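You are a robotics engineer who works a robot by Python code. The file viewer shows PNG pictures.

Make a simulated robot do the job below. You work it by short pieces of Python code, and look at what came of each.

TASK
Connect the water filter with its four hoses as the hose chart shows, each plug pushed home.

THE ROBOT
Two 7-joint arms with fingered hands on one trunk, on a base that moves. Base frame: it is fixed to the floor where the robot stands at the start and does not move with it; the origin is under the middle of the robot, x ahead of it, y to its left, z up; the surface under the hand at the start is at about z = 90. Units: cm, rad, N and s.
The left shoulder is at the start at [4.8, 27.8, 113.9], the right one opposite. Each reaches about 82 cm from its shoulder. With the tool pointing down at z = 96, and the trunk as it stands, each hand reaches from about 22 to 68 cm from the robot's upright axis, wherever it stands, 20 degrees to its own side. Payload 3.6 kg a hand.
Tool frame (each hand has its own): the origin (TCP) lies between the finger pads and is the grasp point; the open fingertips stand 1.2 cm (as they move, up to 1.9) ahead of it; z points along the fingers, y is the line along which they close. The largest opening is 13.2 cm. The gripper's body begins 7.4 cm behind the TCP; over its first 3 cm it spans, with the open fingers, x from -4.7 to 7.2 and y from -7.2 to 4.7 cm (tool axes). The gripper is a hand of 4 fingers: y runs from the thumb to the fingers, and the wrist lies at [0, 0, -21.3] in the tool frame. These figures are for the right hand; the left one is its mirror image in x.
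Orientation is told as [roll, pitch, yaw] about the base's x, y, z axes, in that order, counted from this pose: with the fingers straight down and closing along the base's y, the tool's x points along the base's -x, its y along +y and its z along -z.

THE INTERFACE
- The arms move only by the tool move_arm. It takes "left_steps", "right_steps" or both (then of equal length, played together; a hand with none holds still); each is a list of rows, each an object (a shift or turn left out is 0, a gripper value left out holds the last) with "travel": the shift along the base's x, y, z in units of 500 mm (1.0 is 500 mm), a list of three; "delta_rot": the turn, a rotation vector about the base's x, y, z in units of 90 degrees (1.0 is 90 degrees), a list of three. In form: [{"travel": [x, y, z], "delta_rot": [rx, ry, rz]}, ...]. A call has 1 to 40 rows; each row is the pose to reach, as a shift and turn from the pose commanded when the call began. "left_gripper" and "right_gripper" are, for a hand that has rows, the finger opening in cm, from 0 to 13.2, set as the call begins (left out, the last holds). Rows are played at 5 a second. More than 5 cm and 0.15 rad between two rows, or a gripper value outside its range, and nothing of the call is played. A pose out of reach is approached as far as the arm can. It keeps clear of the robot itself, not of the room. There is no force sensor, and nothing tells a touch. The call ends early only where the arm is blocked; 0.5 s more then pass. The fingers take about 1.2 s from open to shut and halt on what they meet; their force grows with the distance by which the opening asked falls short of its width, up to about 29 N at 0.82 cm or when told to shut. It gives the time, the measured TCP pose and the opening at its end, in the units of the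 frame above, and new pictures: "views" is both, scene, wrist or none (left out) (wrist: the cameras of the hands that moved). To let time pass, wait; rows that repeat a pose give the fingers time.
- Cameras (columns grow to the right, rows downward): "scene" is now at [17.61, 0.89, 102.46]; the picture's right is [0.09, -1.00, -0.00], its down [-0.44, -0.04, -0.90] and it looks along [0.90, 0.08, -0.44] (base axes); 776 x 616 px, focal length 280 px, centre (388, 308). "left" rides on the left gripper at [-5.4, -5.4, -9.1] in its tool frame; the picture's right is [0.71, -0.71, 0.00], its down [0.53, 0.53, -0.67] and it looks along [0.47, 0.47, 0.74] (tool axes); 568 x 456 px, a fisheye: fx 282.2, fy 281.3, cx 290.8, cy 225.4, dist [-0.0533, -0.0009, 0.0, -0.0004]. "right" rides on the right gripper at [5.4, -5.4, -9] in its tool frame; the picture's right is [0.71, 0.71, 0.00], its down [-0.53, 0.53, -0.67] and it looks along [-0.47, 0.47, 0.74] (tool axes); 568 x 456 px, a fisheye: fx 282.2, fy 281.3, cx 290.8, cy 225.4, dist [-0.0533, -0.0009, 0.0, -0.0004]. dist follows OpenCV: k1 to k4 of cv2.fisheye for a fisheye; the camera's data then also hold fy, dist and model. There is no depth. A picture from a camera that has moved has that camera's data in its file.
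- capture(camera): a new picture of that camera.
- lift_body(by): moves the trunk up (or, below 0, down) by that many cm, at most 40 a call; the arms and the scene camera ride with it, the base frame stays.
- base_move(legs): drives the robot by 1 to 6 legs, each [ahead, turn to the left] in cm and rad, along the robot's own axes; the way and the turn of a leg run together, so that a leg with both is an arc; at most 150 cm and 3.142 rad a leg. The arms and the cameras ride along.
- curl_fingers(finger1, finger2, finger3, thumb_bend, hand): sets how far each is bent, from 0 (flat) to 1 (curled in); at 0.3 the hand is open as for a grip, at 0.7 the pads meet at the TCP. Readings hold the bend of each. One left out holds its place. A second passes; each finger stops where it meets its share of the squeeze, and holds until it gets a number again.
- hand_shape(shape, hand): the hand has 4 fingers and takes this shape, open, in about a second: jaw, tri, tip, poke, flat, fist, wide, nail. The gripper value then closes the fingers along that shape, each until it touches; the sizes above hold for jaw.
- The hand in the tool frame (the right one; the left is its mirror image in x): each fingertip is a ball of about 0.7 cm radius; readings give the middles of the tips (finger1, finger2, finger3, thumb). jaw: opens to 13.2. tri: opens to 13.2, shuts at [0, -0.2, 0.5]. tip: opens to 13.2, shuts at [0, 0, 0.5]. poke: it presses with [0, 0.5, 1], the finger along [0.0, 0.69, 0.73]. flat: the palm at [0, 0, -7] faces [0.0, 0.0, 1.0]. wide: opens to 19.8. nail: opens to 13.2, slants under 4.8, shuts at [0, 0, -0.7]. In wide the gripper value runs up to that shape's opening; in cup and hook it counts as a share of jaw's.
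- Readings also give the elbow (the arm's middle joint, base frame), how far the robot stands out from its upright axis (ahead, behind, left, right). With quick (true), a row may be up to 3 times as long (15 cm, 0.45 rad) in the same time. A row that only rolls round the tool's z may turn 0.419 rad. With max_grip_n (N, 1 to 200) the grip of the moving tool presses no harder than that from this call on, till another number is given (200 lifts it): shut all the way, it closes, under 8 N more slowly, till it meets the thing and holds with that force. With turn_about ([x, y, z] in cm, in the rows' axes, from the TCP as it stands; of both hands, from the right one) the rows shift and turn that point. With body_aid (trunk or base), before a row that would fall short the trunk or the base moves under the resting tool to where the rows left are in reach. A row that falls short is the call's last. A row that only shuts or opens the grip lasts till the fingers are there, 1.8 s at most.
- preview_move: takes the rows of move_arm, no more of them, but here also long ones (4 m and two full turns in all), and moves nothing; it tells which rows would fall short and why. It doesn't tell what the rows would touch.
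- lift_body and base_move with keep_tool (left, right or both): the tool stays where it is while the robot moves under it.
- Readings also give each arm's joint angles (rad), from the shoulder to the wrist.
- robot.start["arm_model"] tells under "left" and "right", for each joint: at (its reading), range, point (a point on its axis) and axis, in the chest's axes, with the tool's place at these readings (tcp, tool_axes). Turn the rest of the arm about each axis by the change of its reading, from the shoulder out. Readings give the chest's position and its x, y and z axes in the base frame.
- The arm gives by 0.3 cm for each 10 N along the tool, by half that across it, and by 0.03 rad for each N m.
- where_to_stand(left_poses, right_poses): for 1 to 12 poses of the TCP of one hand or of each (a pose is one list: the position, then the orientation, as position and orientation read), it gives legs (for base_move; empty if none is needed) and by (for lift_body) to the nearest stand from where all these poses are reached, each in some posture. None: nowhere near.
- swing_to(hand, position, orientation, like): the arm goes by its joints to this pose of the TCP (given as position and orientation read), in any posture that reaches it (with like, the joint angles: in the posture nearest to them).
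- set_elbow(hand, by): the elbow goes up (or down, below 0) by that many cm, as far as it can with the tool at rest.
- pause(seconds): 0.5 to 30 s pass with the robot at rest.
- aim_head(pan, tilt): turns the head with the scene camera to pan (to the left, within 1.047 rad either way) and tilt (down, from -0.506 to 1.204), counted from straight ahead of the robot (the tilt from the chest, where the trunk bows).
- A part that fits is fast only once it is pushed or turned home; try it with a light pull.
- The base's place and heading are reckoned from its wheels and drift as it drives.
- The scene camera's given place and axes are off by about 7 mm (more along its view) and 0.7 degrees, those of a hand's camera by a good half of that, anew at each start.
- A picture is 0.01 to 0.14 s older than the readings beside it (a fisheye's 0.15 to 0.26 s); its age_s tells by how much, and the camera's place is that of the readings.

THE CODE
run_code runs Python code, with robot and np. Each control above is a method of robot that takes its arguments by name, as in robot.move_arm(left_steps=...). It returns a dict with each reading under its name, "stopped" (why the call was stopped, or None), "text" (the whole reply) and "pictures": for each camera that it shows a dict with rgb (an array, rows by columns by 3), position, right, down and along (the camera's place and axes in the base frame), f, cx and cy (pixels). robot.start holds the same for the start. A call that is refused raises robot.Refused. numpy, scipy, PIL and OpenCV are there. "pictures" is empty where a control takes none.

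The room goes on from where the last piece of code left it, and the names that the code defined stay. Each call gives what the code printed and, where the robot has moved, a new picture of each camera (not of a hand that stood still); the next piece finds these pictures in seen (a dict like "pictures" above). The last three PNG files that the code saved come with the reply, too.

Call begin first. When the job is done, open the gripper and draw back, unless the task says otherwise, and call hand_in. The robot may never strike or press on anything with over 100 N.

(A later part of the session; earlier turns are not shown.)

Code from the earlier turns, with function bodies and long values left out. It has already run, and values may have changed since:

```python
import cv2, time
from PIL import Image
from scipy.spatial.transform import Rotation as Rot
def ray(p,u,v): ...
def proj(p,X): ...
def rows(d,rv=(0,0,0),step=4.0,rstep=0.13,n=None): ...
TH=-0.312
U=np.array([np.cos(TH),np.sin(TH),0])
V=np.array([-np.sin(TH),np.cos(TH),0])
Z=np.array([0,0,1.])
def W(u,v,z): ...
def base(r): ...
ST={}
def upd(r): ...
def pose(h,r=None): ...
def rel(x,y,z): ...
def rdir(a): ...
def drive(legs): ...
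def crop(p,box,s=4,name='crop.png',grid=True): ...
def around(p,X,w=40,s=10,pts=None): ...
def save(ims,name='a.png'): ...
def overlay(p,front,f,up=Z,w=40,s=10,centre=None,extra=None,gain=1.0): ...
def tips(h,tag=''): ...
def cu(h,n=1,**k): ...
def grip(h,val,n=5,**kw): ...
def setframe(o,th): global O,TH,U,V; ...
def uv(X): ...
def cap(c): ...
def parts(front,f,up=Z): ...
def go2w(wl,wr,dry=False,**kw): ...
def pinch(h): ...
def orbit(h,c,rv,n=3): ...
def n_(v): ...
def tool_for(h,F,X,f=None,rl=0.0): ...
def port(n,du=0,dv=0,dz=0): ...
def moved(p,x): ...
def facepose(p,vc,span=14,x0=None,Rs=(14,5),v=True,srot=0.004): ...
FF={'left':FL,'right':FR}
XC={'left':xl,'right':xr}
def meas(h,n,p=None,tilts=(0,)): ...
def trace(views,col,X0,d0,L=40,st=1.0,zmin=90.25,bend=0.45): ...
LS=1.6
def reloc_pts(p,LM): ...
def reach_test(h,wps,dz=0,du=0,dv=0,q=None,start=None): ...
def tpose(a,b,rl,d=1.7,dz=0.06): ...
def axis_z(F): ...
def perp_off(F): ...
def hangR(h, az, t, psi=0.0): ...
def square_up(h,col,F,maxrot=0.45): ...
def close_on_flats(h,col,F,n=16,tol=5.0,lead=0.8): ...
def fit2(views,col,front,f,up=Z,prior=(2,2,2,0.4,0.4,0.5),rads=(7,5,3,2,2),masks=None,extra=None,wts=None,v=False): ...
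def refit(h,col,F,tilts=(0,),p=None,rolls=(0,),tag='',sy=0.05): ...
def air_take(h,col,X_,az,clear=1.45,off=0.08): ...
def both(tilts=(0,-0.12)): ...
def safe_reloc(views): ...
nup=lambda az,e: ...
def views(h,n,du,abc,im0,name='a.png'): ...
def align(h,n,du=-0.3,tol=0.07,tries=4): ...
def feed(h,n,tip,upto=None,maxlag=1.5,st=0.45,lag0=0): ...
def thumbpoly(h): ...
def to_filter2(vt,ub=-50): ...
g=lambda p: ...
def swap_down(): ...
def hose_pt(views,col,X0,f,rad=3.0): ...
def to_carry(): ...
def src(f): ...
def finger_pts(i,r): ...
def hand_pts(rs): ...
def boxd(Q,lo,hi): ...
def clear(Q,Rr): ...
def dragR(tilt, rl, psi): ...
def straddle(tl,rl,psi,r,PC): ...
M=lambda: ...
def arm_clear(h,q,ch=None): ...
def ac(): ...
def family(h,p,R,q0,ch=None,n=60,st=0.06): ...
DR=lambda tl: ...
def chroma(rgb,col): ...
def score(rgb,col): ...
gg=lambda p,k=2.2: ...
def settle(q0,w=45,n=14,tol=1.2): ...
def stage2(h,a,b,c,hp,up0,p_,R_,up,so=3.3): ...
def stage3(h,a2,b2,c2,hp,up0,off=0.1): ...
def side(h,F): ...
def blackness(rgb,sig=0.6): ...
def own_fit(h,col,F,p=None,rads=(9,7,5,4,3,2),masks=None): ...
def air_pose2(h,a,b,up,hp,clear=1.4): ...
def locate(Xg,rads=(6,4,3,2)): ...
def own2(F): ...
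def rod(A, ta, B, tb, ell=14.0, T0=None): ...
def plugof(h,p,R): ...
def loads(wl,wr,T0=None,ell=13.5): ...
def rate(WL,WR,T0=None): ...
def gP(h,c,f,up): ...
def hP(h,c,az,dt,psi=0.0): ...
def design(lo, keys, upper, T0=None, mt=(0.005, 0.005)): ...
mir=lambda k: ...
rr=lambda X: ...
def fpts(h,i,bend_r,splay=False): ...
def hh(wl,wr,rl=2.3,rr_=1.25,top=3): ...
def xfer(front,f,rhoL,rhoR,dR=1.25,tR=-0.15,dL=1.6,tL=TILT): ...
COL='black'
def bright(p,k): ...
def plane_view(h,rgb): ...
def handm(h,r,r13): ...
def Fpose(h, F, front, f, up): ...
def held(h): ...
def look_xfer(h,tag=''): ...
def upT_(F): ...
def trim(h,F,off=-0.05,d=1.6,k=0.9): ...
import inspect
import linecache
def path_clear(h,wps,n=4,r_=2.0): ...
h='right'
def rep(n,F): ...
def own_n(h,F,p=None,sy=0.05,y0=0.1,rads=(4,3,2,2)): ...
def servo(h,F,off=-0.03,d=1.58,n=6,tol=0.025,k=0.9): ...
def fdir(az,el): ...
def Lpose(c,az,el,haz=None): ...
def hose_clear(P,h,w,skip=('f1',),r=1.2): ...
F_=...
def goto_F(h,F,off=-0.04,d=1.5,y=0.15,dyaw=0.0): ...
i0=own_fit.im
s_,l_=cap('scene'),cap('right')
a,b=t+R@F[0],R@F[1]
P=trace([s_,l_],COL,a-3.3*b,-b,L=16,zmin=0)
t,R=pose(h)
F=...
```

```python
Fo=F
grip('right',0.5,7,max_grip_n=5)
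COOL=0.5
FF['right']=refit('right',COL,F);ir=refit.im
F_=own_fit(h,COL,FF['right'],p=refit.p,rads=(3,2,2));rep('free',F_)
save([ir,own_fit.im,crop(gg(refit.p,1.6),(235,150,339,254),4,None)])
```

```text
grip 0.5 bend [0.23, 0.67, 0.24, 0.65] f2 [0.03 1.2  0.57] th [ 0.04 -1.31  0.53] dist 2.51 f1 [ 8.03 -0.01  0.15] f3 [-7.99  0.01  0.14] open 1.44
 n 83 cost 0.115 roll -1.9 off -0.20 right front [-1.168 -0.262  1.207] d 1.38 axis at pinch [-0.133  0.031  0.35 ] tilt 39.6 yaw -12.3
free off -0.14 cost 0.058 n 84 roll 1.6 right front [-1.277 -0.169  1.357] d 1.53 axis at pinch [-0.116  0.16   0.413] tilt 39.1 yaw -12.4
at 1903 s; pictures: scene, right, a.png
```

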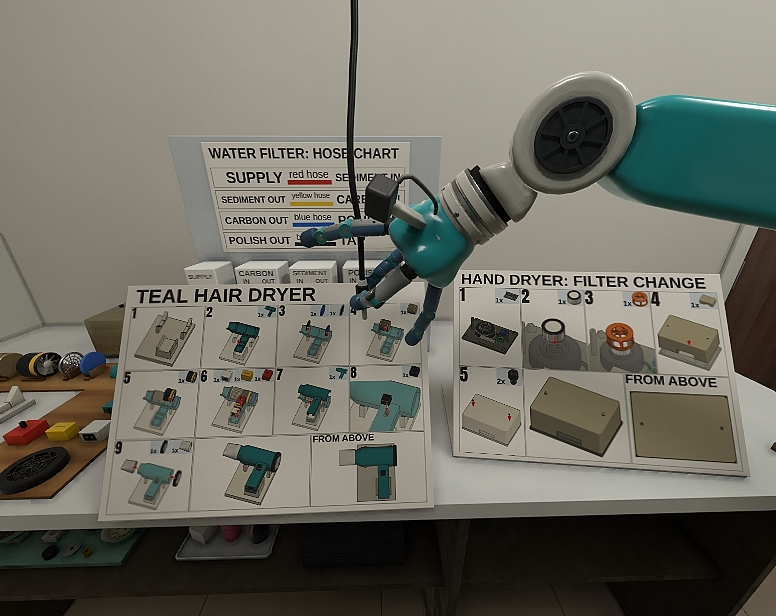

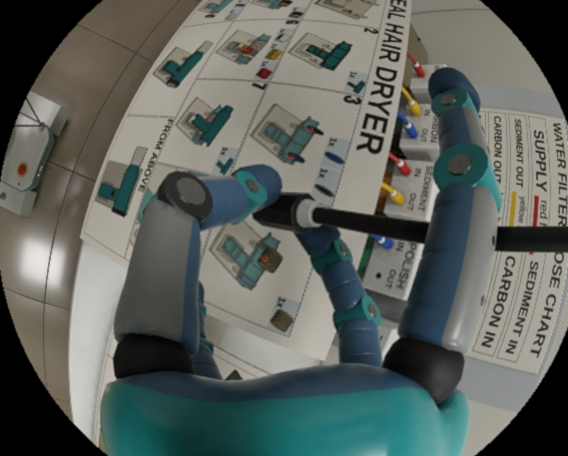

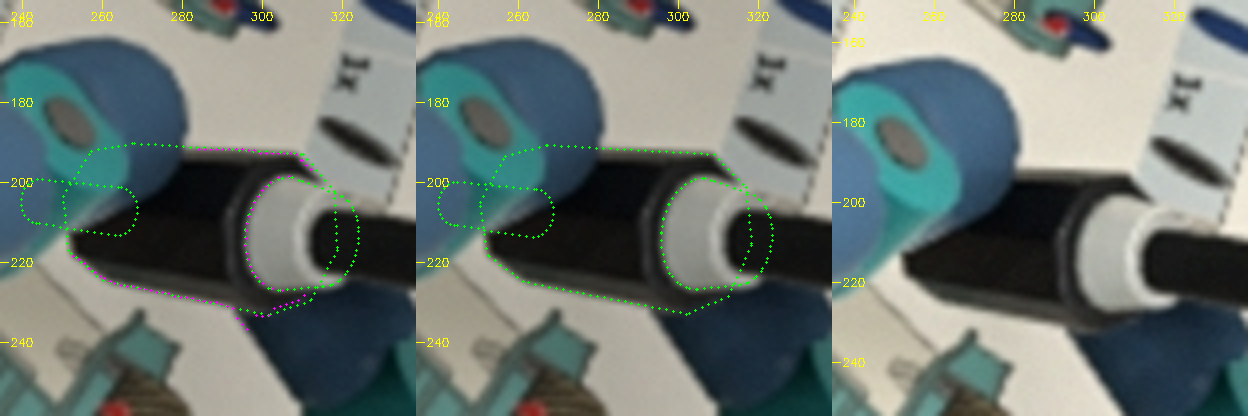

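```python
def normoff(F):
    d_=(F[0]-np.array([0,0.1,0.5]))@F[1];y_=(F[0]-d_*F[1])[1];return perp_off(F)-0.6*(y_-0.1)
def closed(h,F):
    global COOL
    COOL=0.5;F=refit(h,COL,F);F=own_fit(h,COL,F,p=refit.p,rads=(3,2,2));rep('closed norm %.2f'%normoff(F),F);return F
Fc=F_;last=normoff(Fc)
for it in range(4):
    t,R=pose(h);mv=np.clip((last+0.035)*0.6,-0.1,0.1)
    upd(robot.move_arm(right_steps=rows([0,0,0],n=3),right_gripper=2.2))
    upd(robot.move_arm(right_steps=rows(R@upT_(Fo)*mv,n=1)));upd(robot.pause(seconds=0.6))
    COOL=0.9;Fo=own_fit(h,COL,Fo,rads=(4,3,2,2));rep('open norm %.2f'%normoff(Fo),Fo)
    grip('right',0.5,6,max_grip_n=5)
    Fc=closed(h,Fc);last=normoff(Fc)
    if -0.085<last<0.015: break
save([own_fit.im,crop(gg(refit.p,1.6),(235,150,339,254),4,None)]);print(ST['clock'])
```

```text
open norm 0.03 off 0.09 cost 0.051 n 99 roll 2.0 right front [-1.173 -0.288  1.562] d 1.59 axis at pinch [0.009 0.198 0.613] tilt 38.7 yaw -17.8
grip 0.5 bend [0.2, 0.67, 0.18, 0.66] f2 [-0.05  1.23  0.58] th [-0.01 -1.34  0.5 ] dist 2.57 f1 [ 8.24 -0.03  0.11] f3 [-8.32 -0.04  0.19] open 1.14
 n 78 cost 0.090 roll -3.3 off 0.03 right front [-1.089 -0.207  1.441] d 1.45 axis at pinch [0.007 0.069 0.529] tilt 39.8 yaw -10.9
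closed norm 0.03 off 0.09 cost 0.061 n 83 roll 0.4 right front [-1.199 -0.117  1.599] d 1.62 axis at pinch [0.029 0.196 0.598] tilt 39.2 yaw -11.2
open norm -0.07 off -0.03 cost 0.050 n 99 roll 3.9 right front [-1.218 -0.306  1.446] d 1.56 axis at pinch [-0.057  0.16   0.509] tilt 38.9 yaw -17.3
grip 0.5 bend [0.22, 0.66, 0.18, 0.67] f2 [-0.01  1.3   0.52] th [-0.01 -1.23  0.51] dist 2.53 f1 [ 8.06 -0.11  0.18] f3 [-8.38  0.05 -0.01] open 1.09
 n 76 cost 0.120 roll -2.4 off -0.11 right front [-1.174 -0.184  1.323] d 1.44 axis at pinch [-0.09   0.129  0.436] tilt 39.3 yaw -12.6
closed norm -0.15 off -0.03 cost 0.065 n 84 roll 3.5 right front [-1.3   -0.056  1.5  ] d 1.61 axis at pinch [-0.069  0.289  0.515] tilt 38.7 yaw -12.3
open norm 0.07 off 0.11 cost 0.040 n 100 roll 2.3 right front [-1.103 -0.317  1.521] d 1.52 axis at pinch [0.028 0.15  0.612] tilt 38.8 yaw -17.8
grip 0.5 bend [0.22, 0.66, 0.2, 0.66] f2 [0.05 1.19 0.55] th [ 0.05 -1.25  0.51] dist 2.44 f1 [ 8.07 -0.04  0.06] f3 [-8.34 -0.05  0.14] open 1.08
 n 83 cost 0.093 roll -1.8 off 0.06 right front [-1.067 -0.216  1.442] d 1.43 axis at pinch [0.017 0.102 0.557] tilt 39.2 yaw -12.8
closed norm 0.04 off 0.12 cost 0.051 n 85 roll 1.6 right front [-1.158 -0.112  1.585] d 1.57 axis at pinch [0.036 0.228 0.626] tilt 38.8 yaw -12.5
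open norm 0.07 off 0.08 cost 0.052 n 98 roll 3.0 right front [-1.082 -0.346  1.472] d 1.49 axis at pinch [0.023 0.104 0.582] tilt 38.9 yaw -17.6
grip 0.5 bend [0.21, 0.67, 0.15, 0.67] f2 [-0.05  1.19  0.42] th [ 0.05 -1.29  0.57] dist 2.49 f1 [8.22 0.   0.09] f3 [-8.68  0.02 -0.24] open 1.2
 n 80 cost 0.099 roll -6.7 off -0.00 right front [-1.   -0.18  1.34] d 1.32 axis at pinch [-0.01   0.061  0.506] tilt 40.1 yaw -10.5
closed norm 0.00 off 0.08 cost 0.050 n 83 roll -1.2 right front [-1.14  -0.069  1.543] d 1.53 axis at pinch [0.018 0.223 0.59 ] tilt 39.5 yaw -11.0
1931.2
at 1931 s; pictures: scene, a.png
```

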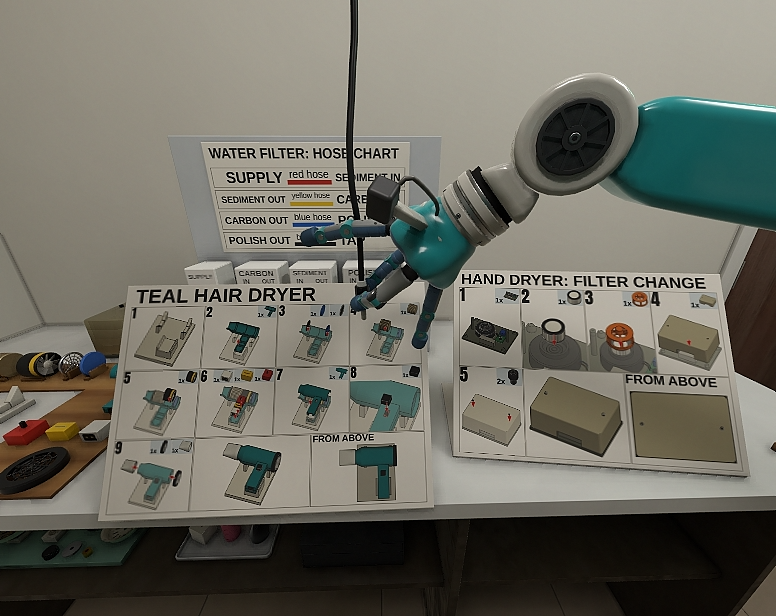

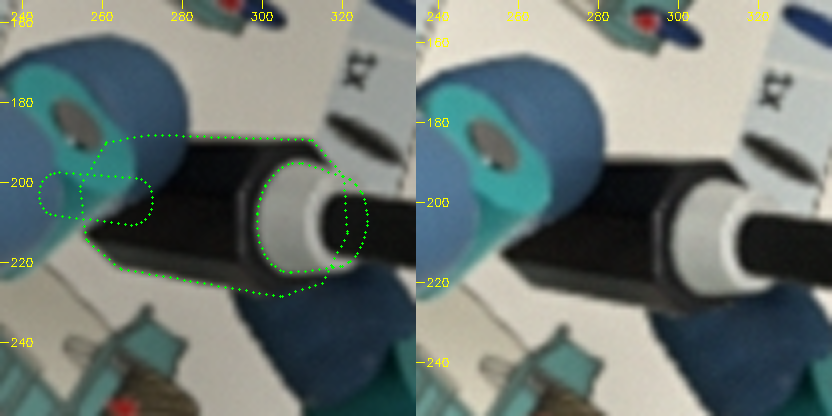

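```python
grip('right',0.0,3,max_grip_n=13)
FF['right']=refit('right',COL,Fc);print('norm %.2f'%normoff(FF['right']))
upd(robot.pause(seconds=1.5))
P_=both(tilts=(0,));print('norm',[round(normoff(FF[k]),2) for k in('left','right')]);tips('right');tips('left')
```

```text
grip 0.0 bend [0.26, 0.67, 0.16, 0.67] f2 [-0.05  1.19  0.42] th [ 0.02 -1.18  0.49] dist 2.37 f1 [ 7.73 -0.02  0.3 ] f3 [-8.54 -0.04 -0.01] open 1.06
 n 79 cost 0.084 roll -5.0 off 0.02 right front [-1.067 -0.108  1.413] d 1.40 axis at pinch [-0.002  0.119  0.528] tilt 39.7 yaw -9.3
norm 0.01
 n 55 cost 0.136 roll 0.9 off -0.00 left front [ 1.286 -0.018  1.574] d 1.67 axis at pinch [0.005 0.085 0.502] tilt 39.9 yaw -3.5
 n 77 cost 0.066 roll -3.8 off 0.02 right front [-1.077 -0.035  1.419] d 1.41 axis at pinch [-0.001  0.122  0.521] tilt 39.9 yaw -6.4
norm [np.float64(0.01), np.float64(0.0)]
 bend [0.27, 0.67, 0.21, 0.67] f2 [-0.05  1.19  0.42] th [ 0.02 -1.18  0.49] dist 2.37 f1 [ 7.57 -0.01  0.29] f3 [-7.98 -0.01  0.16] open 1.07
 bend [0.17, 0.67, 0.18, 0.66] f2 [0.03 1.2  0.49] th [-0.03 -1.03  0.47] dist 2.23 f1 [-8.55  0.06 -0.01] f3 [ 8.34 -0.03  0.18] open 1.15
at 1939 s; pictures: scene, a.png
```

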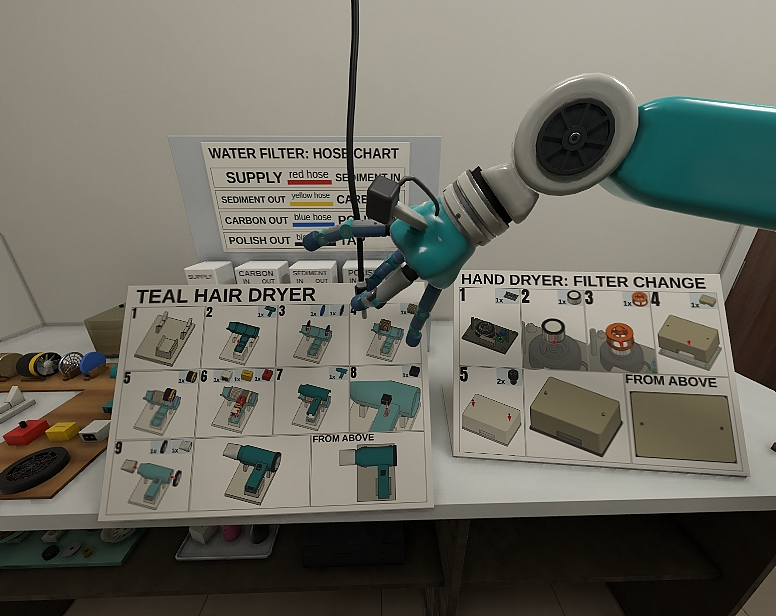

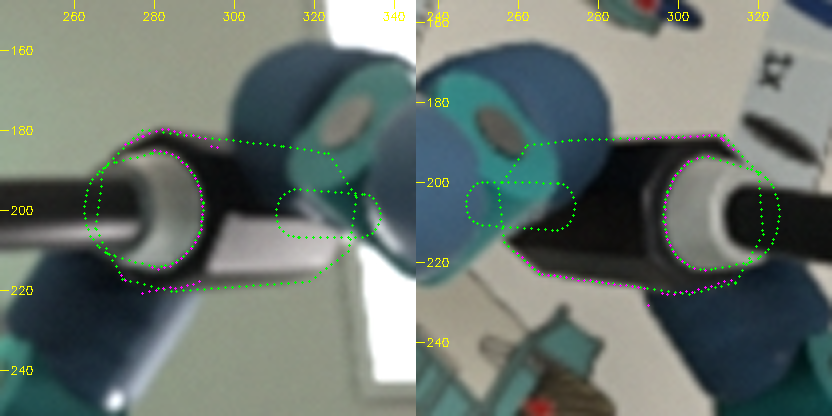

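```python
TL={'left':np.radians(40),'right':np.radians(40)}
print(rr(pinch('right')),rr(pinch('left')))
keys1=[(50.3,0.5,118.6,(0.22,-0.2,-0.95),(-0.1,-1,0.2)),(51,-3,120.3,(0.38,-0.42,-0.8),(0.1,-0.85,0.5)),(51,-6,125,(0.65,-0.6,-0.35),(0.1,-0.4,0.9)),(52,-4.5,130,(0.9,-0.42,-0.05),(0,0,1))]
up1=[(48.5,5,158,-0.5,0.05),(48.5,7,158,-0.5,0.05),(48.5,9,157,-0.4,0),(49,12.5,156,-0.3,0)]
WL1,WR1,T1=design('right',keys1,up1)
cR=rel(52,0,131)
WL1.append(Lpose(cR-2*rdir(0)+15*rdir(1.5708)+23*Z,-0.1,0.92));WR1.append(gP('right',cR,rdir(-0.1),Z))
rate(WL1[-1:],WR1[-1:],T1)
for a_,b_ in zip(WL1,WR1): print(hh(a_,b_,1.2,1.2,1),end='')
go2w(WL1[:2],WR1[:2],step=2.5,rstep=0.1)
P_=both(tilts=(0,));print('norm',[round(normoff(FF[k]),2) for k in('left','right')],ST['clock'])
```

```text
[ 49.355   2.617 117.646] [ 48.614   4.191 157.943]
z 118.1 dt 0.05 span 40.2 L [ 0.005 -0.033 -0.001] R [ 0.005  0.041 -0.   ] zmin 120 xmin 49
z 120.0 dt 0.02 span 39.3 L [ 0.005 -0.036 -0.001] R [0.005 0.043 0.002] zmin 121 xmin 48
z 124.8 dt -0.19 span 35.6 L [ 0.005 -0.021 -0.001] R [0.005 0.049 0.006] zmin 125 xmin 45
z 129.7 dt -0.35 span 31.4 L [ 0.005 -0.028 -0.001] R [0.005 0.071 0.008] zmin 130 xmin 43
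span 27.5  L tilt -0.003 yaw -0.016 out -0.0005 | R tilt -0.012 yaw 0.072 out 0.0099  zmin 131 xmin 40
[(13.28, 'wrist', 'cam')][(13.93, 'f1', 'wrist')][(8.24, 'f1', 'wrist')][(5.62, 'palm', 'wrist')][(6.44, 'palm', 'wrist')]left uvz [  5.345  91.803 157.71 ] rpy [-3.066  0.852 -0.423] q [ 2.04   0.977 -1.813  2.185 -0.541 -1.449  0.693] elb [-14.492 125.963 155.56 ] stop None
right uvz [  7.738  81.93  120.62 ] rpy [ 0.302  0.312 -1.203] q [ 1.365  0.621 -1.066  1.578  1.468 -1.295  0.85 ] elb [-10.11   48.665 136.34 ] stop None
 n 51 cost 0.079 roll -1.8 off -0.01 left front [ 1.32  -0.016  1.547] d 1.68 axis at pinch [0.008 0.088 0.499] tilt 38.6 yaw -3.5
 n 75 cost 0.050 roll -3.6 off 0.02 right front [-1.118 -0.015  1.465] d 1.47 axis at pinch [0.003 0.126 0.522] tilt 40.1 yaw -5.5
norm [np.float64(0.0), np.float64(0.0)] 1945.5
at 1945 s; pictures: scene, right, left, a.png
```

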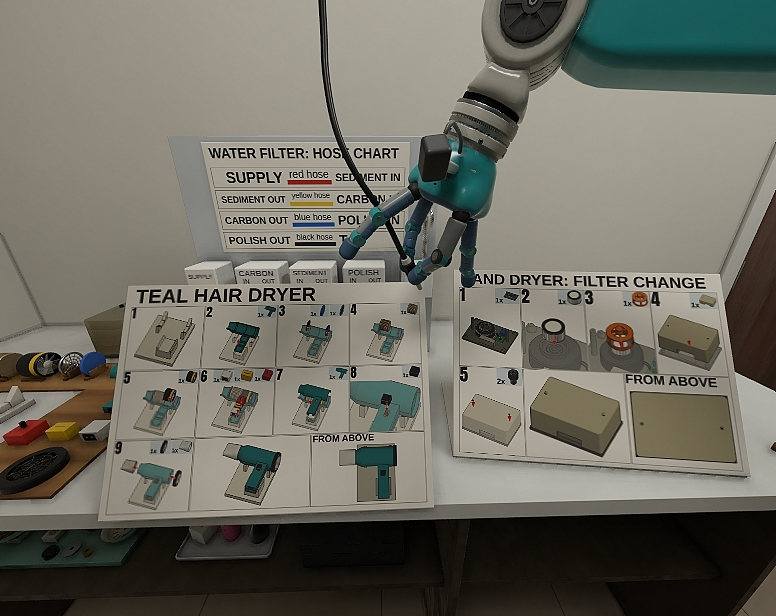

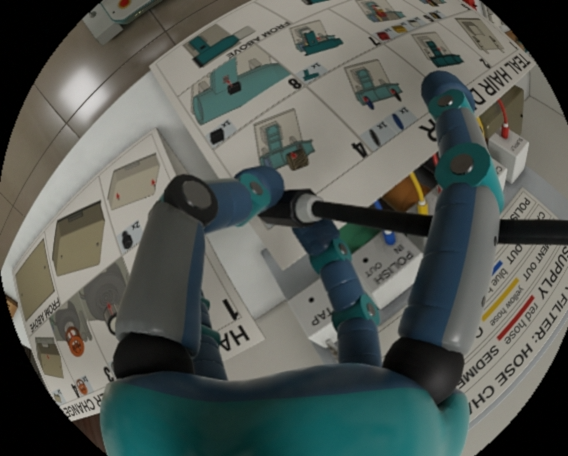

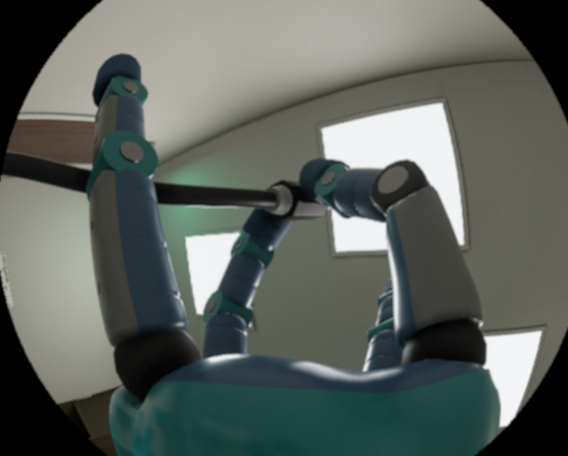

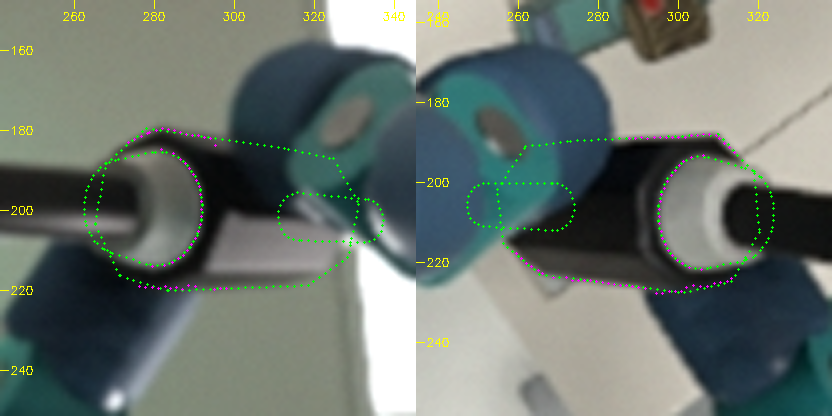

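```python
go2w(WL1[2:],WR1[2:],step=2.5,rstep=0.1)
P_=both(tilts=(0,));print('norm',[round(normoff(FF[k]),2) for k in('left','right')],ST['clock'])
s_=cap('scene');im=s_['rgb'].copy()
for X in[(23.5,71.9,116.5),(15.3,119.7,116.6),(15.8,77.7,116.6),(34,85.6,110),(34,76.34,110)]:
    q=proj(s_,W(*X));print(X,q);cv2.circle(im,tuple(q.round().astype(int)),1,(0,255,0),-1)
Image.fromarray(crop(im,(110,230,480,350),4,None)).save('b.png')
```

```text
left uvz [  6.929 100.18  153.74 ] rpy [ 3.021  1.525 -0.248] q [ 2.332  1.187 -1.812  2.318  0.497 -1.281  0.37 ] elb [-22.102 129.716 160.66 ] stop None
right uvz [  8.734  84.578 131.35 ] rpy [ 0.01  -0.696 -0.132] q [ 1.838  0.475 -1.346  1.63   1.176 -1.557  0.08 ] elb [ -9.893  57.34  148.71 ] stop None
 n 86 cost 0.116 roll -10.2 off 0.02 left front [1.257 0.074 1.618] d 1.68 axis at pinch [-0.013  0.12   0.52 ] tilt 40.8 yaw -1.6
 n 83 cost 0.055 roll -4.1 off 0.04 right front [-1.096  0.045  1.444] d 1.44 axis at pinch [0.019 0.12  0.533] tilt 39.3 yaw -3.0
norm [np.float64(0.01), np.float64(0.03)] 1950.0
(23.5, 71.9, 116.5) [458.608 269.759]
(15.3, 119.7, 116.6) [136.14  285.301]
(15.8, 77.7, 116.6) [433.036 281.381]
(34, 85.6, 110) [379.618 289.075]
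(34, 76.34, 110) [422.665 288.618]
at 1950 s; pictures: scene, right, left, a.png, b.png
```

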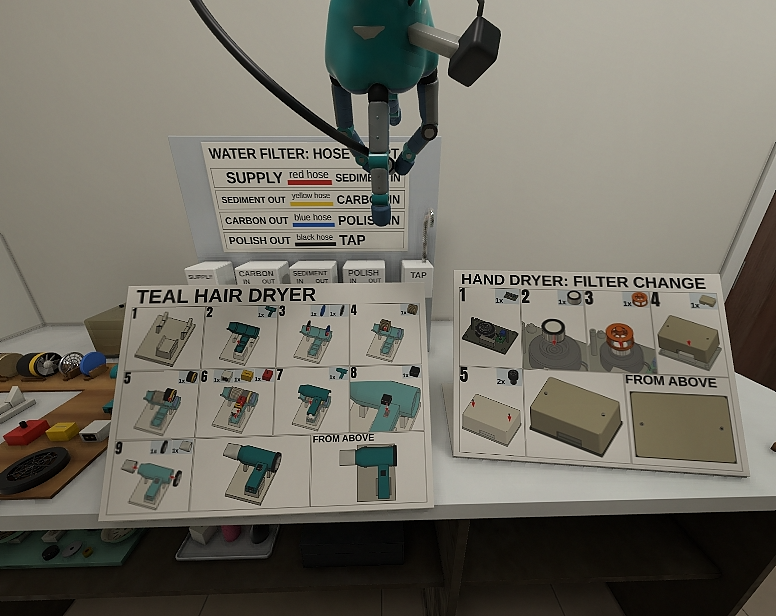

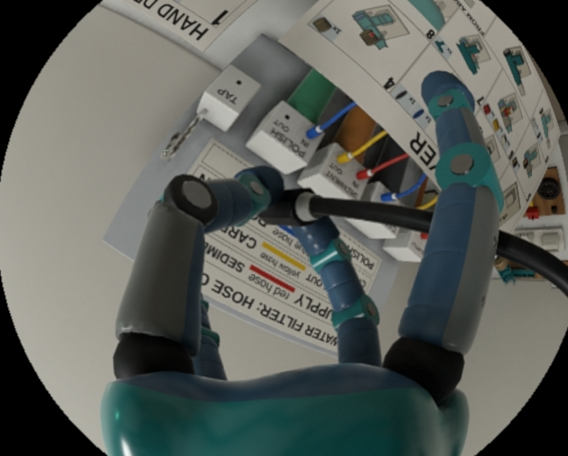

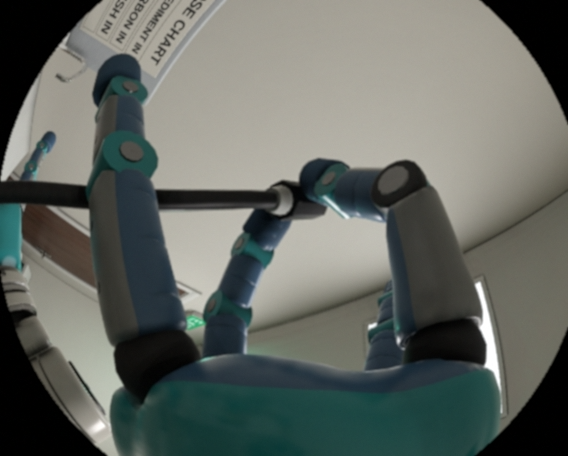

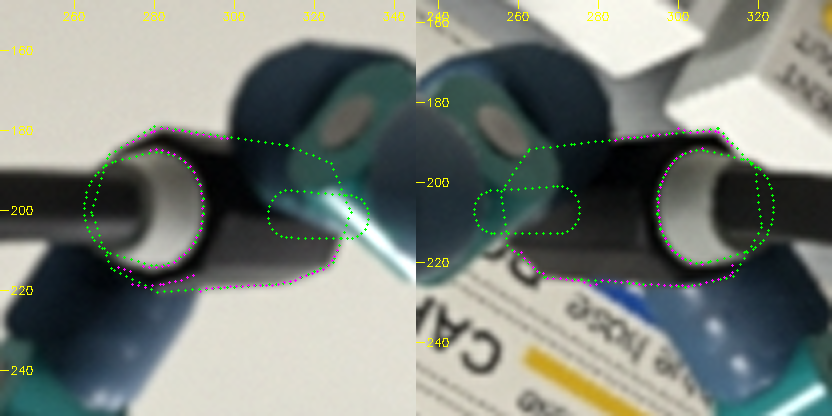

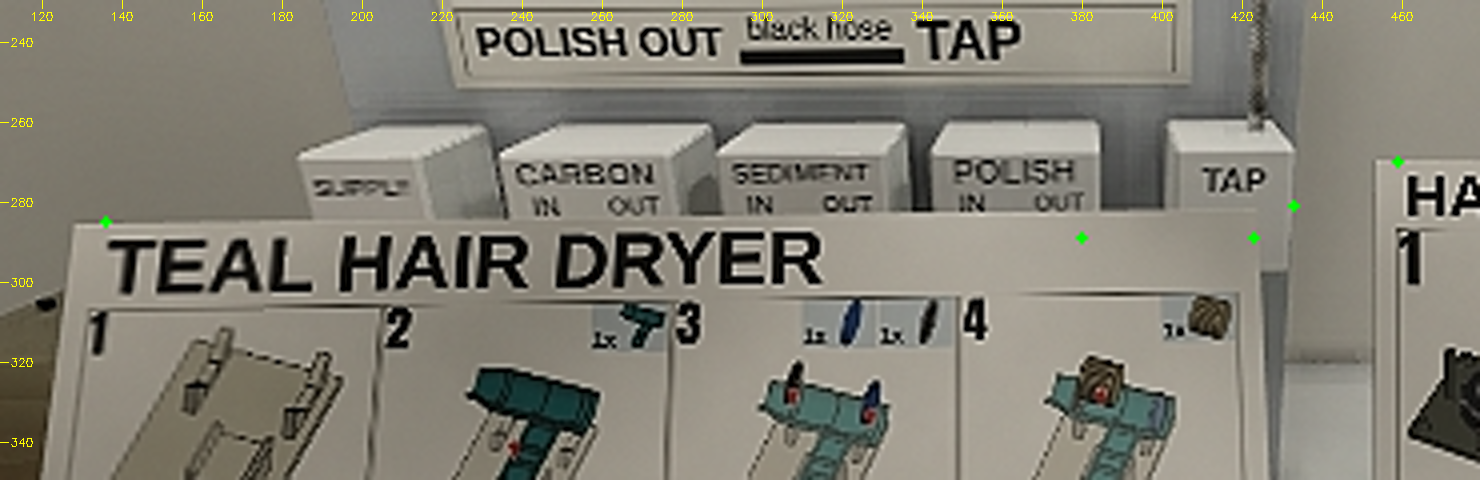

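```python
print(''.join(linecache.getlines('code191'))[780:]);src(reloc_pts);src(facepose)
def ins_path(n='polOUT'):
    wr=[tool_for('right',FF['right'],port(n,-4.5,0,12),nup(-0.05,0.0)),tool_for('right',FF['right'],port(n,-2.8,0,5)),tool_for('right',FF['right'],port(n,-2.6,0,0))]
    wl=[]
    for p,R in wr:
        c=p+R@[0,0.1,0.55];wl.append(Lpose(c-2*U+15*V+23*Z,-0.1,0.92))
    return wl,wr
wl,wr=ins_path()
for dz in (0,-6):
  for du in (15,17.5):
    reach_test('right',wr+[tool_for('right',FF['right'],port('polOUT',0.3))],dz=dz,du=du,dv=1);reach_test('left',wl,dz=dz,du=du,dv=1)
```

```text
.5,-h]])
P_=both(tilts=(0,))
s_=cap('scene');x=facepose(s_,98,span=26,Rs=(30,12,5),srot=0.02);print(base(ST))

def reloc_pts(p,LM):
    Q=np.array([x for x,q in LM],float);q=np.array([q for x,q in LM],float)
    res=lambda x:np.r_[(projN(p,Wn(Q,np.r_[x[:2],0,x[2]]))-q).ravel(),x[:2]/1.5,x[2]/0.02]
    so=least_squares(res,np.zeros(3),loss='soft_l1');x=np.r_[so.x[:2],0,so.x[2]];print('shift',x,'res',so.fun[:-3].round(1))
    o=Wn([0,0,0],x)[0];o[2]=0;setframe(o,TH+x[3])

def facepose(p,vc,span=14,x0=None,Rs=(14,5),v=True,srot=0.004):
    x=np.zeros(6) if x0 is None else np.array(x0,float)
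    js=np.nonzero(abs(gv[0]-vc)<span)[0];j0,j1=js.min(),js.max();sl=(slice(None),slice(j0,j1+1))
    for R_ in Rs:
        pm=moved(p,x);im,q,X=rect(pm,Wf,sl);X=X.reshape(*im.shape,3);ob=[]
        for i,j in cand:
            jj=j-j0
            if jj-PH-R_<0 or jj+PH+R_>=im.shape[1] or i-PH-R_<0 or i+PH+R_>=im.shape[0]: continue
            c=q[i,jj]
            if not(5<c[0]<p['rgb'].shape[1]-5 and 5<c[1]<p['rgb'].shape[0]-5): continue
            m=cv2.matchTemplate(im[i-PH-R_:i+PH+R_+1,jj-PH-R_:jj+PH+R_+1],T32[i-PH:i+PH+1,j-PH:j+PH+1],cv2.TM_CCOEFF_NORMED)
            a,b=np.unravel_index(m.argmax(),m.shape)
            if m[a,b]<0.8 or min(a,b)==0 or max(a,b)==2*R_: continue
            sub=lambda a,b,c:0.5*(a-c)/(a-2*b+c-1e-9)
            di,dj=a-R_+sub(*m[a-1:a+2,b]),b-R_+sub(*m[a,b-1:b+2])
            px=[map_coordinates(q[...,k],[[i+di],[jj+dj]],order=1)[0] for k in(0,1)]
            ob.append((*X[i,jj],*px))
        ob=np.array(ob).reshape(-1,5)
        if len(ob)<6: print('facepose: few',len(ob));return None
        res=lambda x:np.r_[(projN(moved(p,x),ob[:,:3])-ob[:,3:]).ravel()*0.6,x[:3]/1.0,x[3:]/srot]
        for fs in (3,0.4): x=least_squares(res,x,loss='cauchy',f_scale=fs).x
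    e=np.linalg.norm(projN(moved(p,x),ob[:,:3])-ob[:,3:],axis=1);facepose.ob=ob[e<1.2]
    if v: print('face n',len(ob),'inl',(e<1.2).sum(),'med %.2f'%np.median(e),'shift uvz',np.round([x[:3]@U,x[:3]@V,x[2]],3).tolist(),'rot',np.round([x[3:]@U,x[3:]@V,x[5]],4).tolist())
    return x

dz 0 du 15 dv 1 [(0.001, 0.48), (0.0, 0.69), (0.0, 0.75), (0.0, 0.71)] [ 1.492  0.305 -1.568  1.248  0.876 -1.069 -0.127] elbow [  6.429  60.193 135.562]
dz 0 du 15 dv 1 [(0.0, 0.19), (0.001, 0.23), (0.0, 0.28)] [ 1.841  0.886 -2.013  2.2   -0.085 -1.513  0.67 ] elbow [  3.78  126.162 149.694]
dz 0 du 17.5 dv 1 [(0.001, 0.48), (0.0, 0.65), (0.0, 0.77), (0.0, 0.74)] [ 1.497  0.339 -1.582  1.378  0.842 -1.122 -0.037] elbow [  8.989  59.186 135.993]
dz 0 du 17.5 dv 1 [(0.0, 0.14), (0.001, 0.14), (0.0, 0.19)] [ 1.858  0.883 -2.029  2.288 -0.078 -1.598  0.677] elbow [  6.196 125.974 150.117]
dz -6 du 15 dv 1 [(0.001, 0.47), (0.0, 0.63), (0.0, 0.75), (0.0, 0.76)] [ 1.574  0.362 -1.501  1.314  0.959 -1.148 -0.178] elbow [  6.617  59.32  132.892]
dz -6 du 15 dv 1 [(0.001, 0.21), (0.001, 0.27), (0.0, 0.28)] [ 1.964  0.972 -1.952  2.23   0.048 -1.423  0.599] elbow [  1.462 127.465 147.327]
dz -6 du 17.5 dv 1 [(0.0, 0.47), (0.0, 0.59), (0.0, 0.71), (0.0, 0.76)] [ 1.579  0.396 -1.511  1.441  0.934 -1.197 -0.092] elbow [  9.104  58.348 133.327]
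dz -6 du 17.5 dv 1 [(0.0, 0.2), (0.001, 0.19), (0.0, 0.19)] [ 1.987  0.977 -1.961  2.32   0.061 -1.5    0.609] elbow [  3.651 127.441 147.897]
at 1950 s; pictures: none, as the robot has not moved
```

```python
u,v,hd=base(ST);drive([[15.5,-hd]])
P_=both(tilts=(0,));print('norm',[round(normoff(FF[k]),2) for k in('left','right')],ST['clock'])
s_=cap('scene');x=facepose(s_,98,span=26,Rs=(30,12,5),srot=0.02);print(x)
xr=facepose(P_['right'],90,span=22,Rs=(30,12,5),srot=0.02);print(xr)
im=s_['rgb'].copy()
for X in[(23.5,71.9,116.5),(15.3,119.7,116.6),(15.8,77.7,116.6),(34,85.6,110),(34,76.34,110)]:
    q=proj(s_,W(*X));print(X,q);cv2.circle(im,tuple(q.round().astype(int)),1,(0,255,0),-1)
Image.fromarray(crop(im,(20,230,520,400),3,None)).save('b.png')
```

```text
base None [-27.281  86.089  -0.001]
 n 79 cost 0.129 roll -17.2 off 0.02 left front [1.25  0.074 1.621] d 1.68 axis at pinch [-0.013  0.123  0.52 ] tilt 41.1 yaw -1.7
 n 77 cost 0.079 roll -8.6 off -0.00 right front [-1.199 -0.098  1.389] d 1.49 axis at pinch [-0.009  0.073  0.502] tilt 36.7 yaw -6.6
norm [np.float64(0.01), np.float64(0.01)] 1951.8
face n 218 inl 218 med 0.11 shift uvz [-0.291, -1.36, 0.022] rot [-0.0011, 0.0006, 0.0051]
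[-0.711 -1.196  0.022 -0.001  0.001  0.005]
face n 39 inl 37 med 0.43 shift uvz [0.629, -0.719, -0.918] rot [0.0021, 0.0014, -0.0022]
[ 0.366 -0.882 -0.918  0.002  0.001 -0.002]
(23.5, 71.9, 116.5) [503.645 300.374]
(15.3, 119.7, 116.6) [ 16.428 330.476]
(15.8, 77.7, 116.6) [473.759 326.604]
(34, 85.6, 110) [388.518 317.308]
(34, 76.34, 110) [445.485 317.111]
at 1952 s; pictures: scene, right, left, a.png, b.png
```

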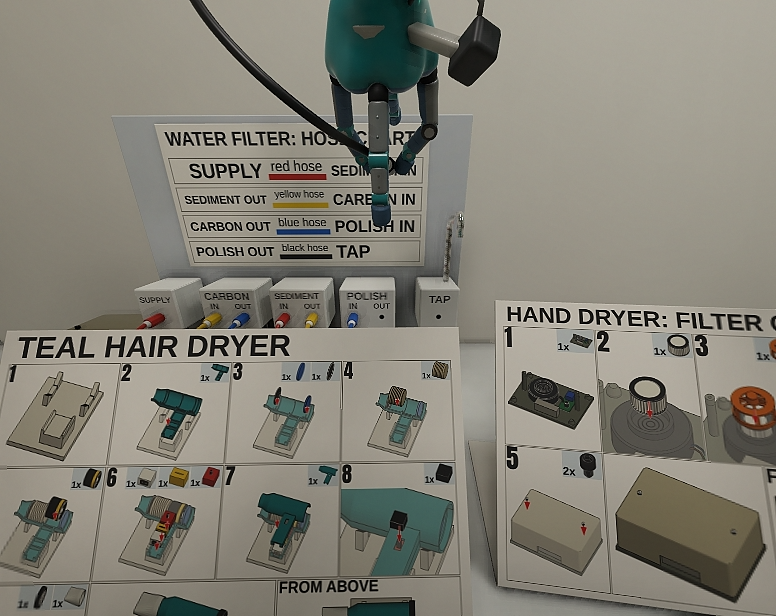

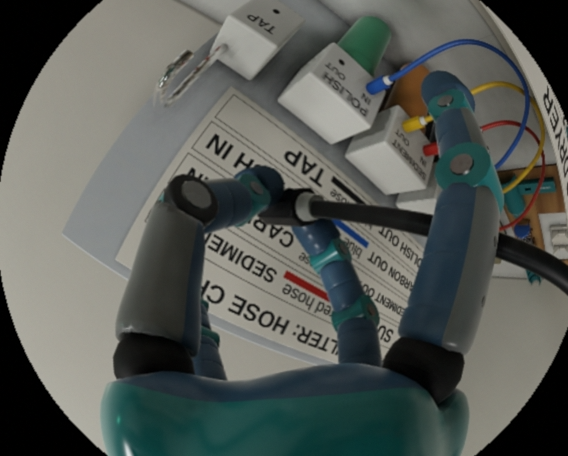

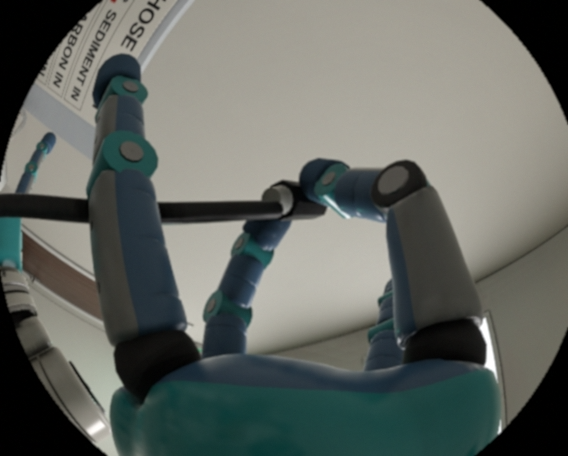

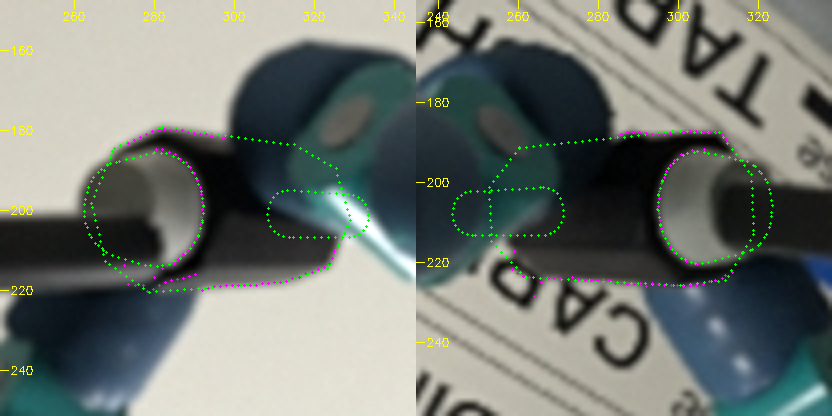

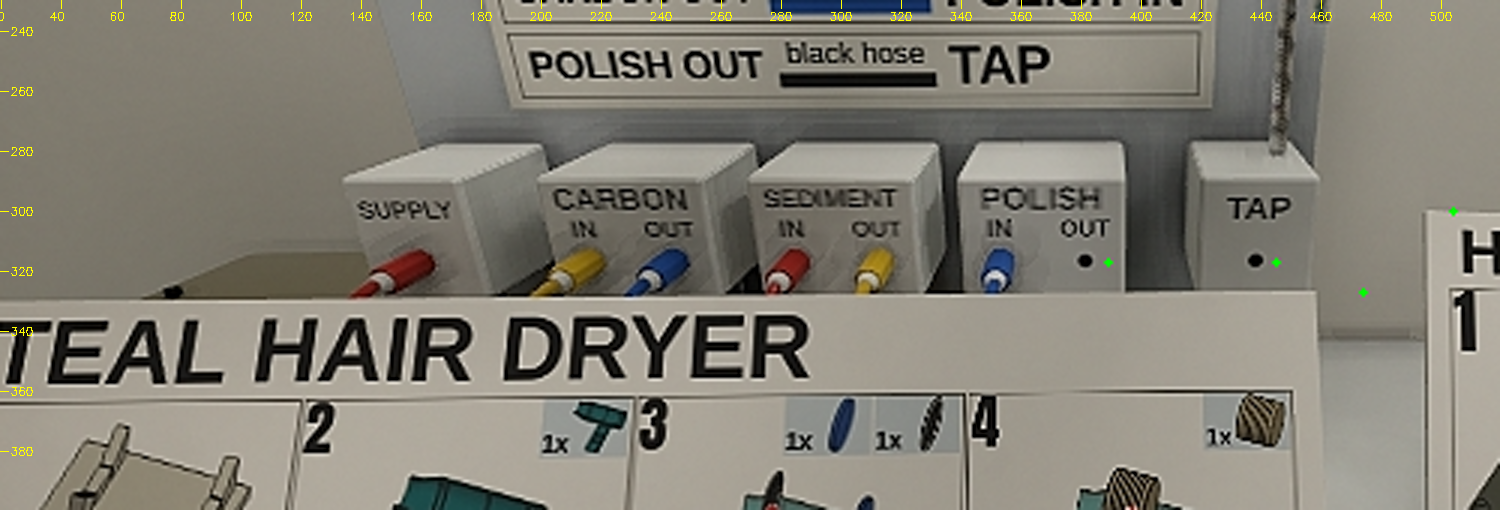

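```python
def trim_frame(p,x):
    c=p['position'];o=W(0,0,0);Q=Rot.from_rotvec([0,0,-x[5]]).as_matrix();o2=c+Q@(o-c-x[:3]*[1,1,0]);o2[2]=0;setframe(o2,TH-x[5])
trim_frame(s_,x)
upd(robot.pause(seconds=0.5))
P_=both(tilts=(0,));print('norm',[round(normoff(FF[k]),2) for k in('left','right')],ST['clock'])
s_=cap('scene');x=facepose(s_,98,span=26,Rs=(12,5),srot=0.01);XC['scene']=x
xr=facepose(P_['right'],90,span=22,Rs=(20,12,5),srot=0.01);print(base(ST))
sm=moved(s_,x)
for nm,q in(('b2TR',(458.3,326.6)),('b1TL',(494.7,299.6))):
    o,d=ray(sm,*q) if 'ray' in globals() else (None,None)
    print(nm,uv(o+d*(116.6-o[2])/d[2]), uv(o+d*((15.8 if nm=='b2TR' else 23.5)-uv(o)[0])/(d@U)))
```

```text
n 82 cost 0.122 roll -12.8 off 0.04 left front [1.275 0.089 1.663] d 1.72 axis at pinch [-0.025  0.139  0.535] tilt 40.9 yaw -1.7
 n 76 cost 0.092 roll -8.7 off -0.01 right front [-1.207 -0.114  1.38 ] d 1.50 axis at pinch [-0.012  0.067  0.497] tilt 36.5 yaw -6.9
norm [np.float64(0.02), np.float64(0.01)] 1952.6
face n 221 inl 221 med 0.10 shift uvz [0.005, -0.008, -0.001] rot [-0.0008, 0.0, 0.0003]
face n 237 inl 237 med 0.06 shift uvz [0.271, -0.175, -0.021] rot [-0.0001, 0.0003, -0.0066]
(np.float64(-27.595749149029192), np.float64(84.63232764807847), np.float64(0.003659954353694206))
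b2TR [ 15.585  77.895 116.6  ] [ 15.8    77.837 116.502]
b1TL [ 23.286  71.792 116.6  ] [ 23.5    71.707 116.526]
at 1953 s; pictures: scene, a.png
```

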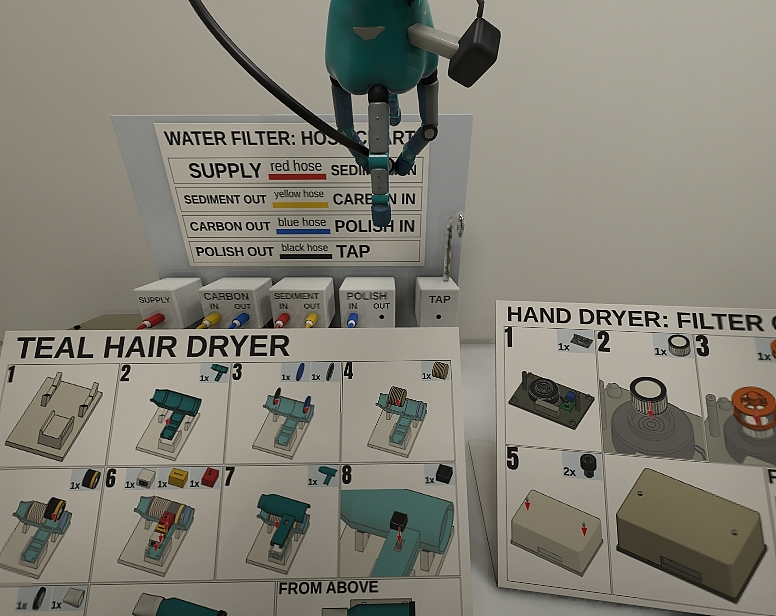

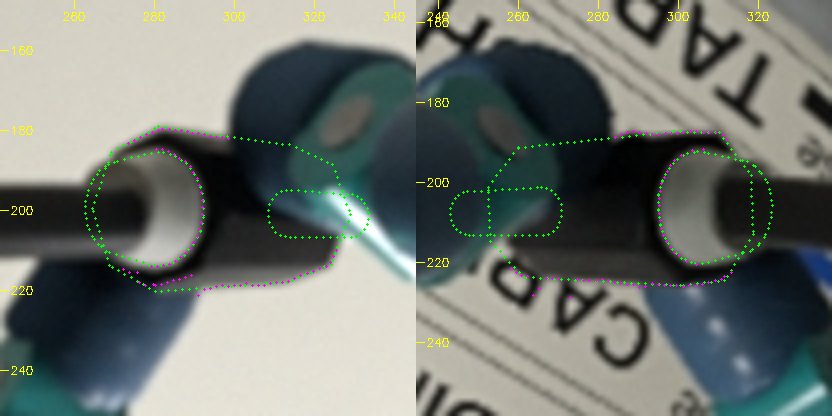

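```python
XC['right']=xr;XC['left']=np.zeros(6)
grip('right',0.0,2,max_grip_n=16)
cu('right',1,finger1=0,finger3=0)
b0=n_([-np.cos(0.68),-0.05,np.sin(0.68)]);FF['right']=(np.array([0,0.11,0.52])+1.45*b0,b0,FF['right'][2])
wr=[tool_for('right',FF['right'],port('polOUT',-4.5,0,16),nup(-0.08,0.0)),tool_for('right',FF['right'],port('polOUT',-3.0,0,9),nup(-0.05,0.0)),tool_for('right',FF['right'],port('polOUT',-2.7,0,3)),tool_for('right',FF['right'],port('polOUT',-2.6,0,0))]
wl=[Lpose(p+R@[0,0.1,0.55]-2*U+15*V+23*Z,-0.1,0.92) for p,R in wr]
go2w(wl,wr,step=2.5,rstep=0.1)
upd(robot.pause(seconds=0.5))
a,b,c,tip=meas('right','polOUT');ir=refit.im
FF['left']=refit('left',COL,FF['left']);print('norm',[round(normoff(FF[k]),2) for k in('left','right')])
save([refit.im,ir])
```

```text
grip 0.0 bend [0.27, 0.67, 0.19, 0.67] f2 [-0.05  1.19  0.42] th [ 0.04 -1.08  0.55] dist 2.28 f1 [7.63 0.03 0.4 ] f3 [-8.23  0.05  0.11] open 1.1
{'finger1': 0, 'finger3': 0} bend [0.04, 0.67, 0.18, 0.67] f2 [-0.05  1.19  0.42] th [ 0.04 -1.08  0.55] dist 2.28 f1 [ 9.64  0.04 -1.05] f3 [-8.23  0.05  0.11] open 8.34
left uvz [ 27.372 100.773 133.14 ] rpy [-3.107  1.523 -0.064] q [ 1.826  0.934 -1.993  2.22  -0.105 -1.491  0.642] elb [  2.363 125.609 149.13 ] stop None
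right uvz [ 29.645  85.588 110.45 ] rpy [-0.003 -0.679  0.047] q [ 1.508  0.311 -1.574  1.377  0.853 -1.176  0.003] elb [  7.509  58.874 136.25 ] stop None
   n 78 cost 0.040 roll -4.0 off 0.02 right front [-1.134  0.073  1.452] d 1.47 axis at pinch [0.008 0.158 0.525] tilt 39.1 yaw -3.3
face n 132 inl 130 med 0.26 shift uvz [-0.003, -0.065, 0.023] rot [-0.0024, -0.0005, -0.0041]
=> right polOUT stem tip du,dv,dz [-0.865, -0.238, -0.052] yaw -1.1 pitch -0.3 clock 1957.3
 n 80 cost 0.133 roll -14.5 off 0.04 left front [1.266 0.075 1.659] d 1.71 axis at pinch [-0.024  0.132  0.534] tilt 41.1 yaw -1.9
norm [np.float64(0.02), np.float64(-0.01)]
at 1957 s; pictures: scene, right, left, a.png
```

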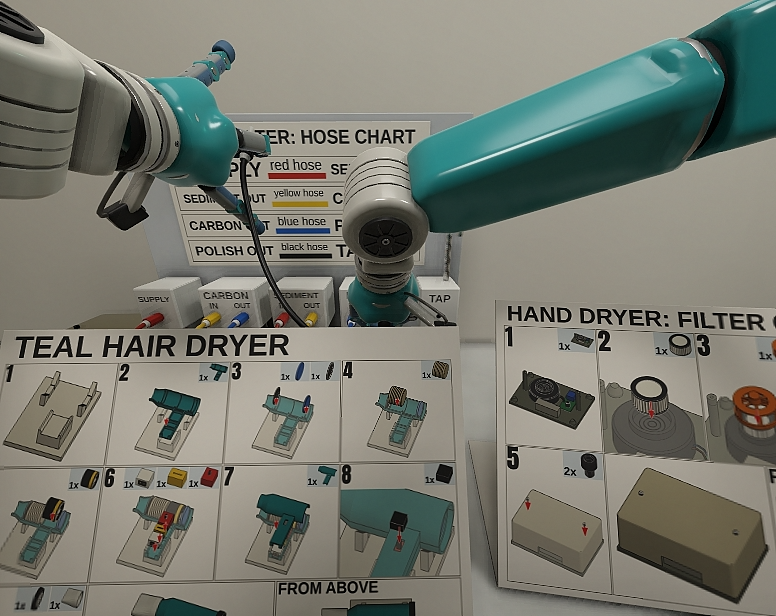

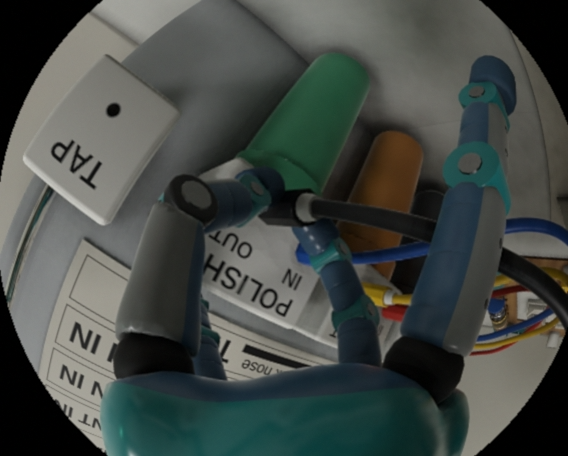

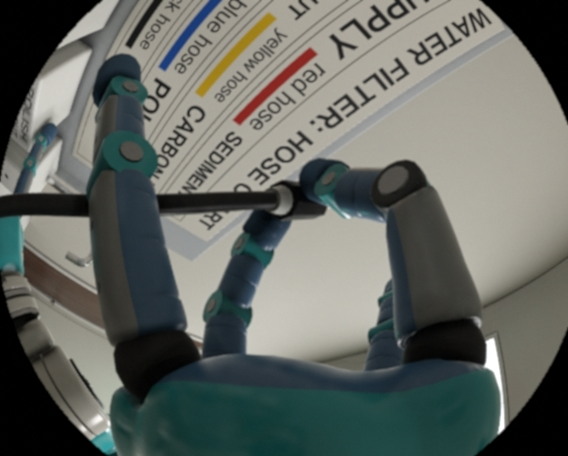

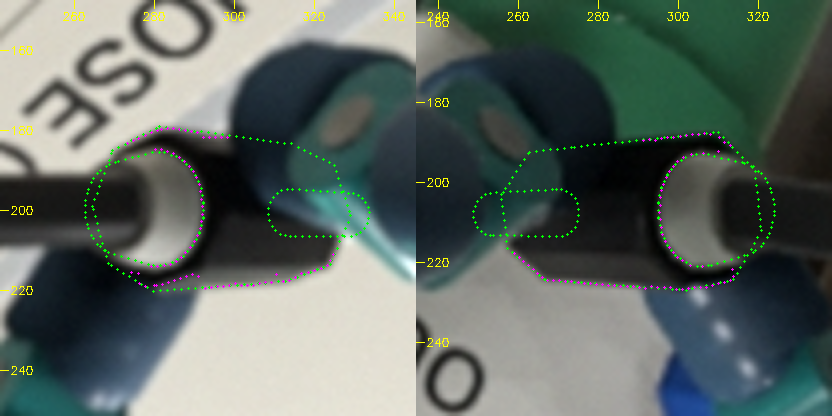

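```python
tips('right')
if ST['right_bend'][2]>0.08: cu('right',1,finger3=0)
a,b,c,tip=align('right','polOUT',du=-0.15,tol=0.06,tries=5);ir=refit.im
save([ir,overlay(meas.pm,a,b,c,w=52,s=4,centre=a,extra=[parts(port('polOUT',tip[0]-LS),U)[1]],gain=1.6)])
```

```text
bend [0.06, 0.67, 0.18, 0.67] f2 [-0.05  1.19  0.42] th [ 0.04 -1.08  0.55] dist 2.28 f1 [ 9.45  0.02 -0.87] f3 [-8.23  0.05  0.11] open 8.13
{'finger3': 0} bend [0.06, 0.67, 0.18, 0.67] f2 [-0.05  1.19  0.42] th [ 0.04 -1.08  0.55] dist 2.28 f1 [ 9.45  0.02 -0.87] f3 [-8.23  0.05  0.11] open 8.17
   n 77 cost 0.038 roll -3.7 off 0.02 right front [-1.132  0.074  1.452] d 1.47 axis at pinch [0.009 0.158 0.525] tilt 39.1 yaw -3.3
face n 132 inl 130 med 0.26 shift uvz [-0.025, -0.061, 0.022] rot [-0.0025, -0.0006, -0.0046]
=> right polOUT stem tip du,dv,dz [-0.891, -0.228, -0.056] yaw -1.0 pitch -0.3 clock 1958.1
   n 80 cost 0.071 roll -4.2 off 0.02 right front [-1.126  0.065  1.441] d 1.46 axis at pinch [0.007 0.15  0.523] tilt 39.0 yaw -3.3
face n 127 inl 123 med 0.26 shift uvz [0.167, -0.117, -0.009] rot [-0.002, -0.0002, -0.0013]
=> right polOUT stem tip du,dv,dz [-0.282, -0.034, 0.028] yaw -0.9 pitch -0.2 clock 1959.3
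at 1959 s; pictures: scene, right, a.png
```

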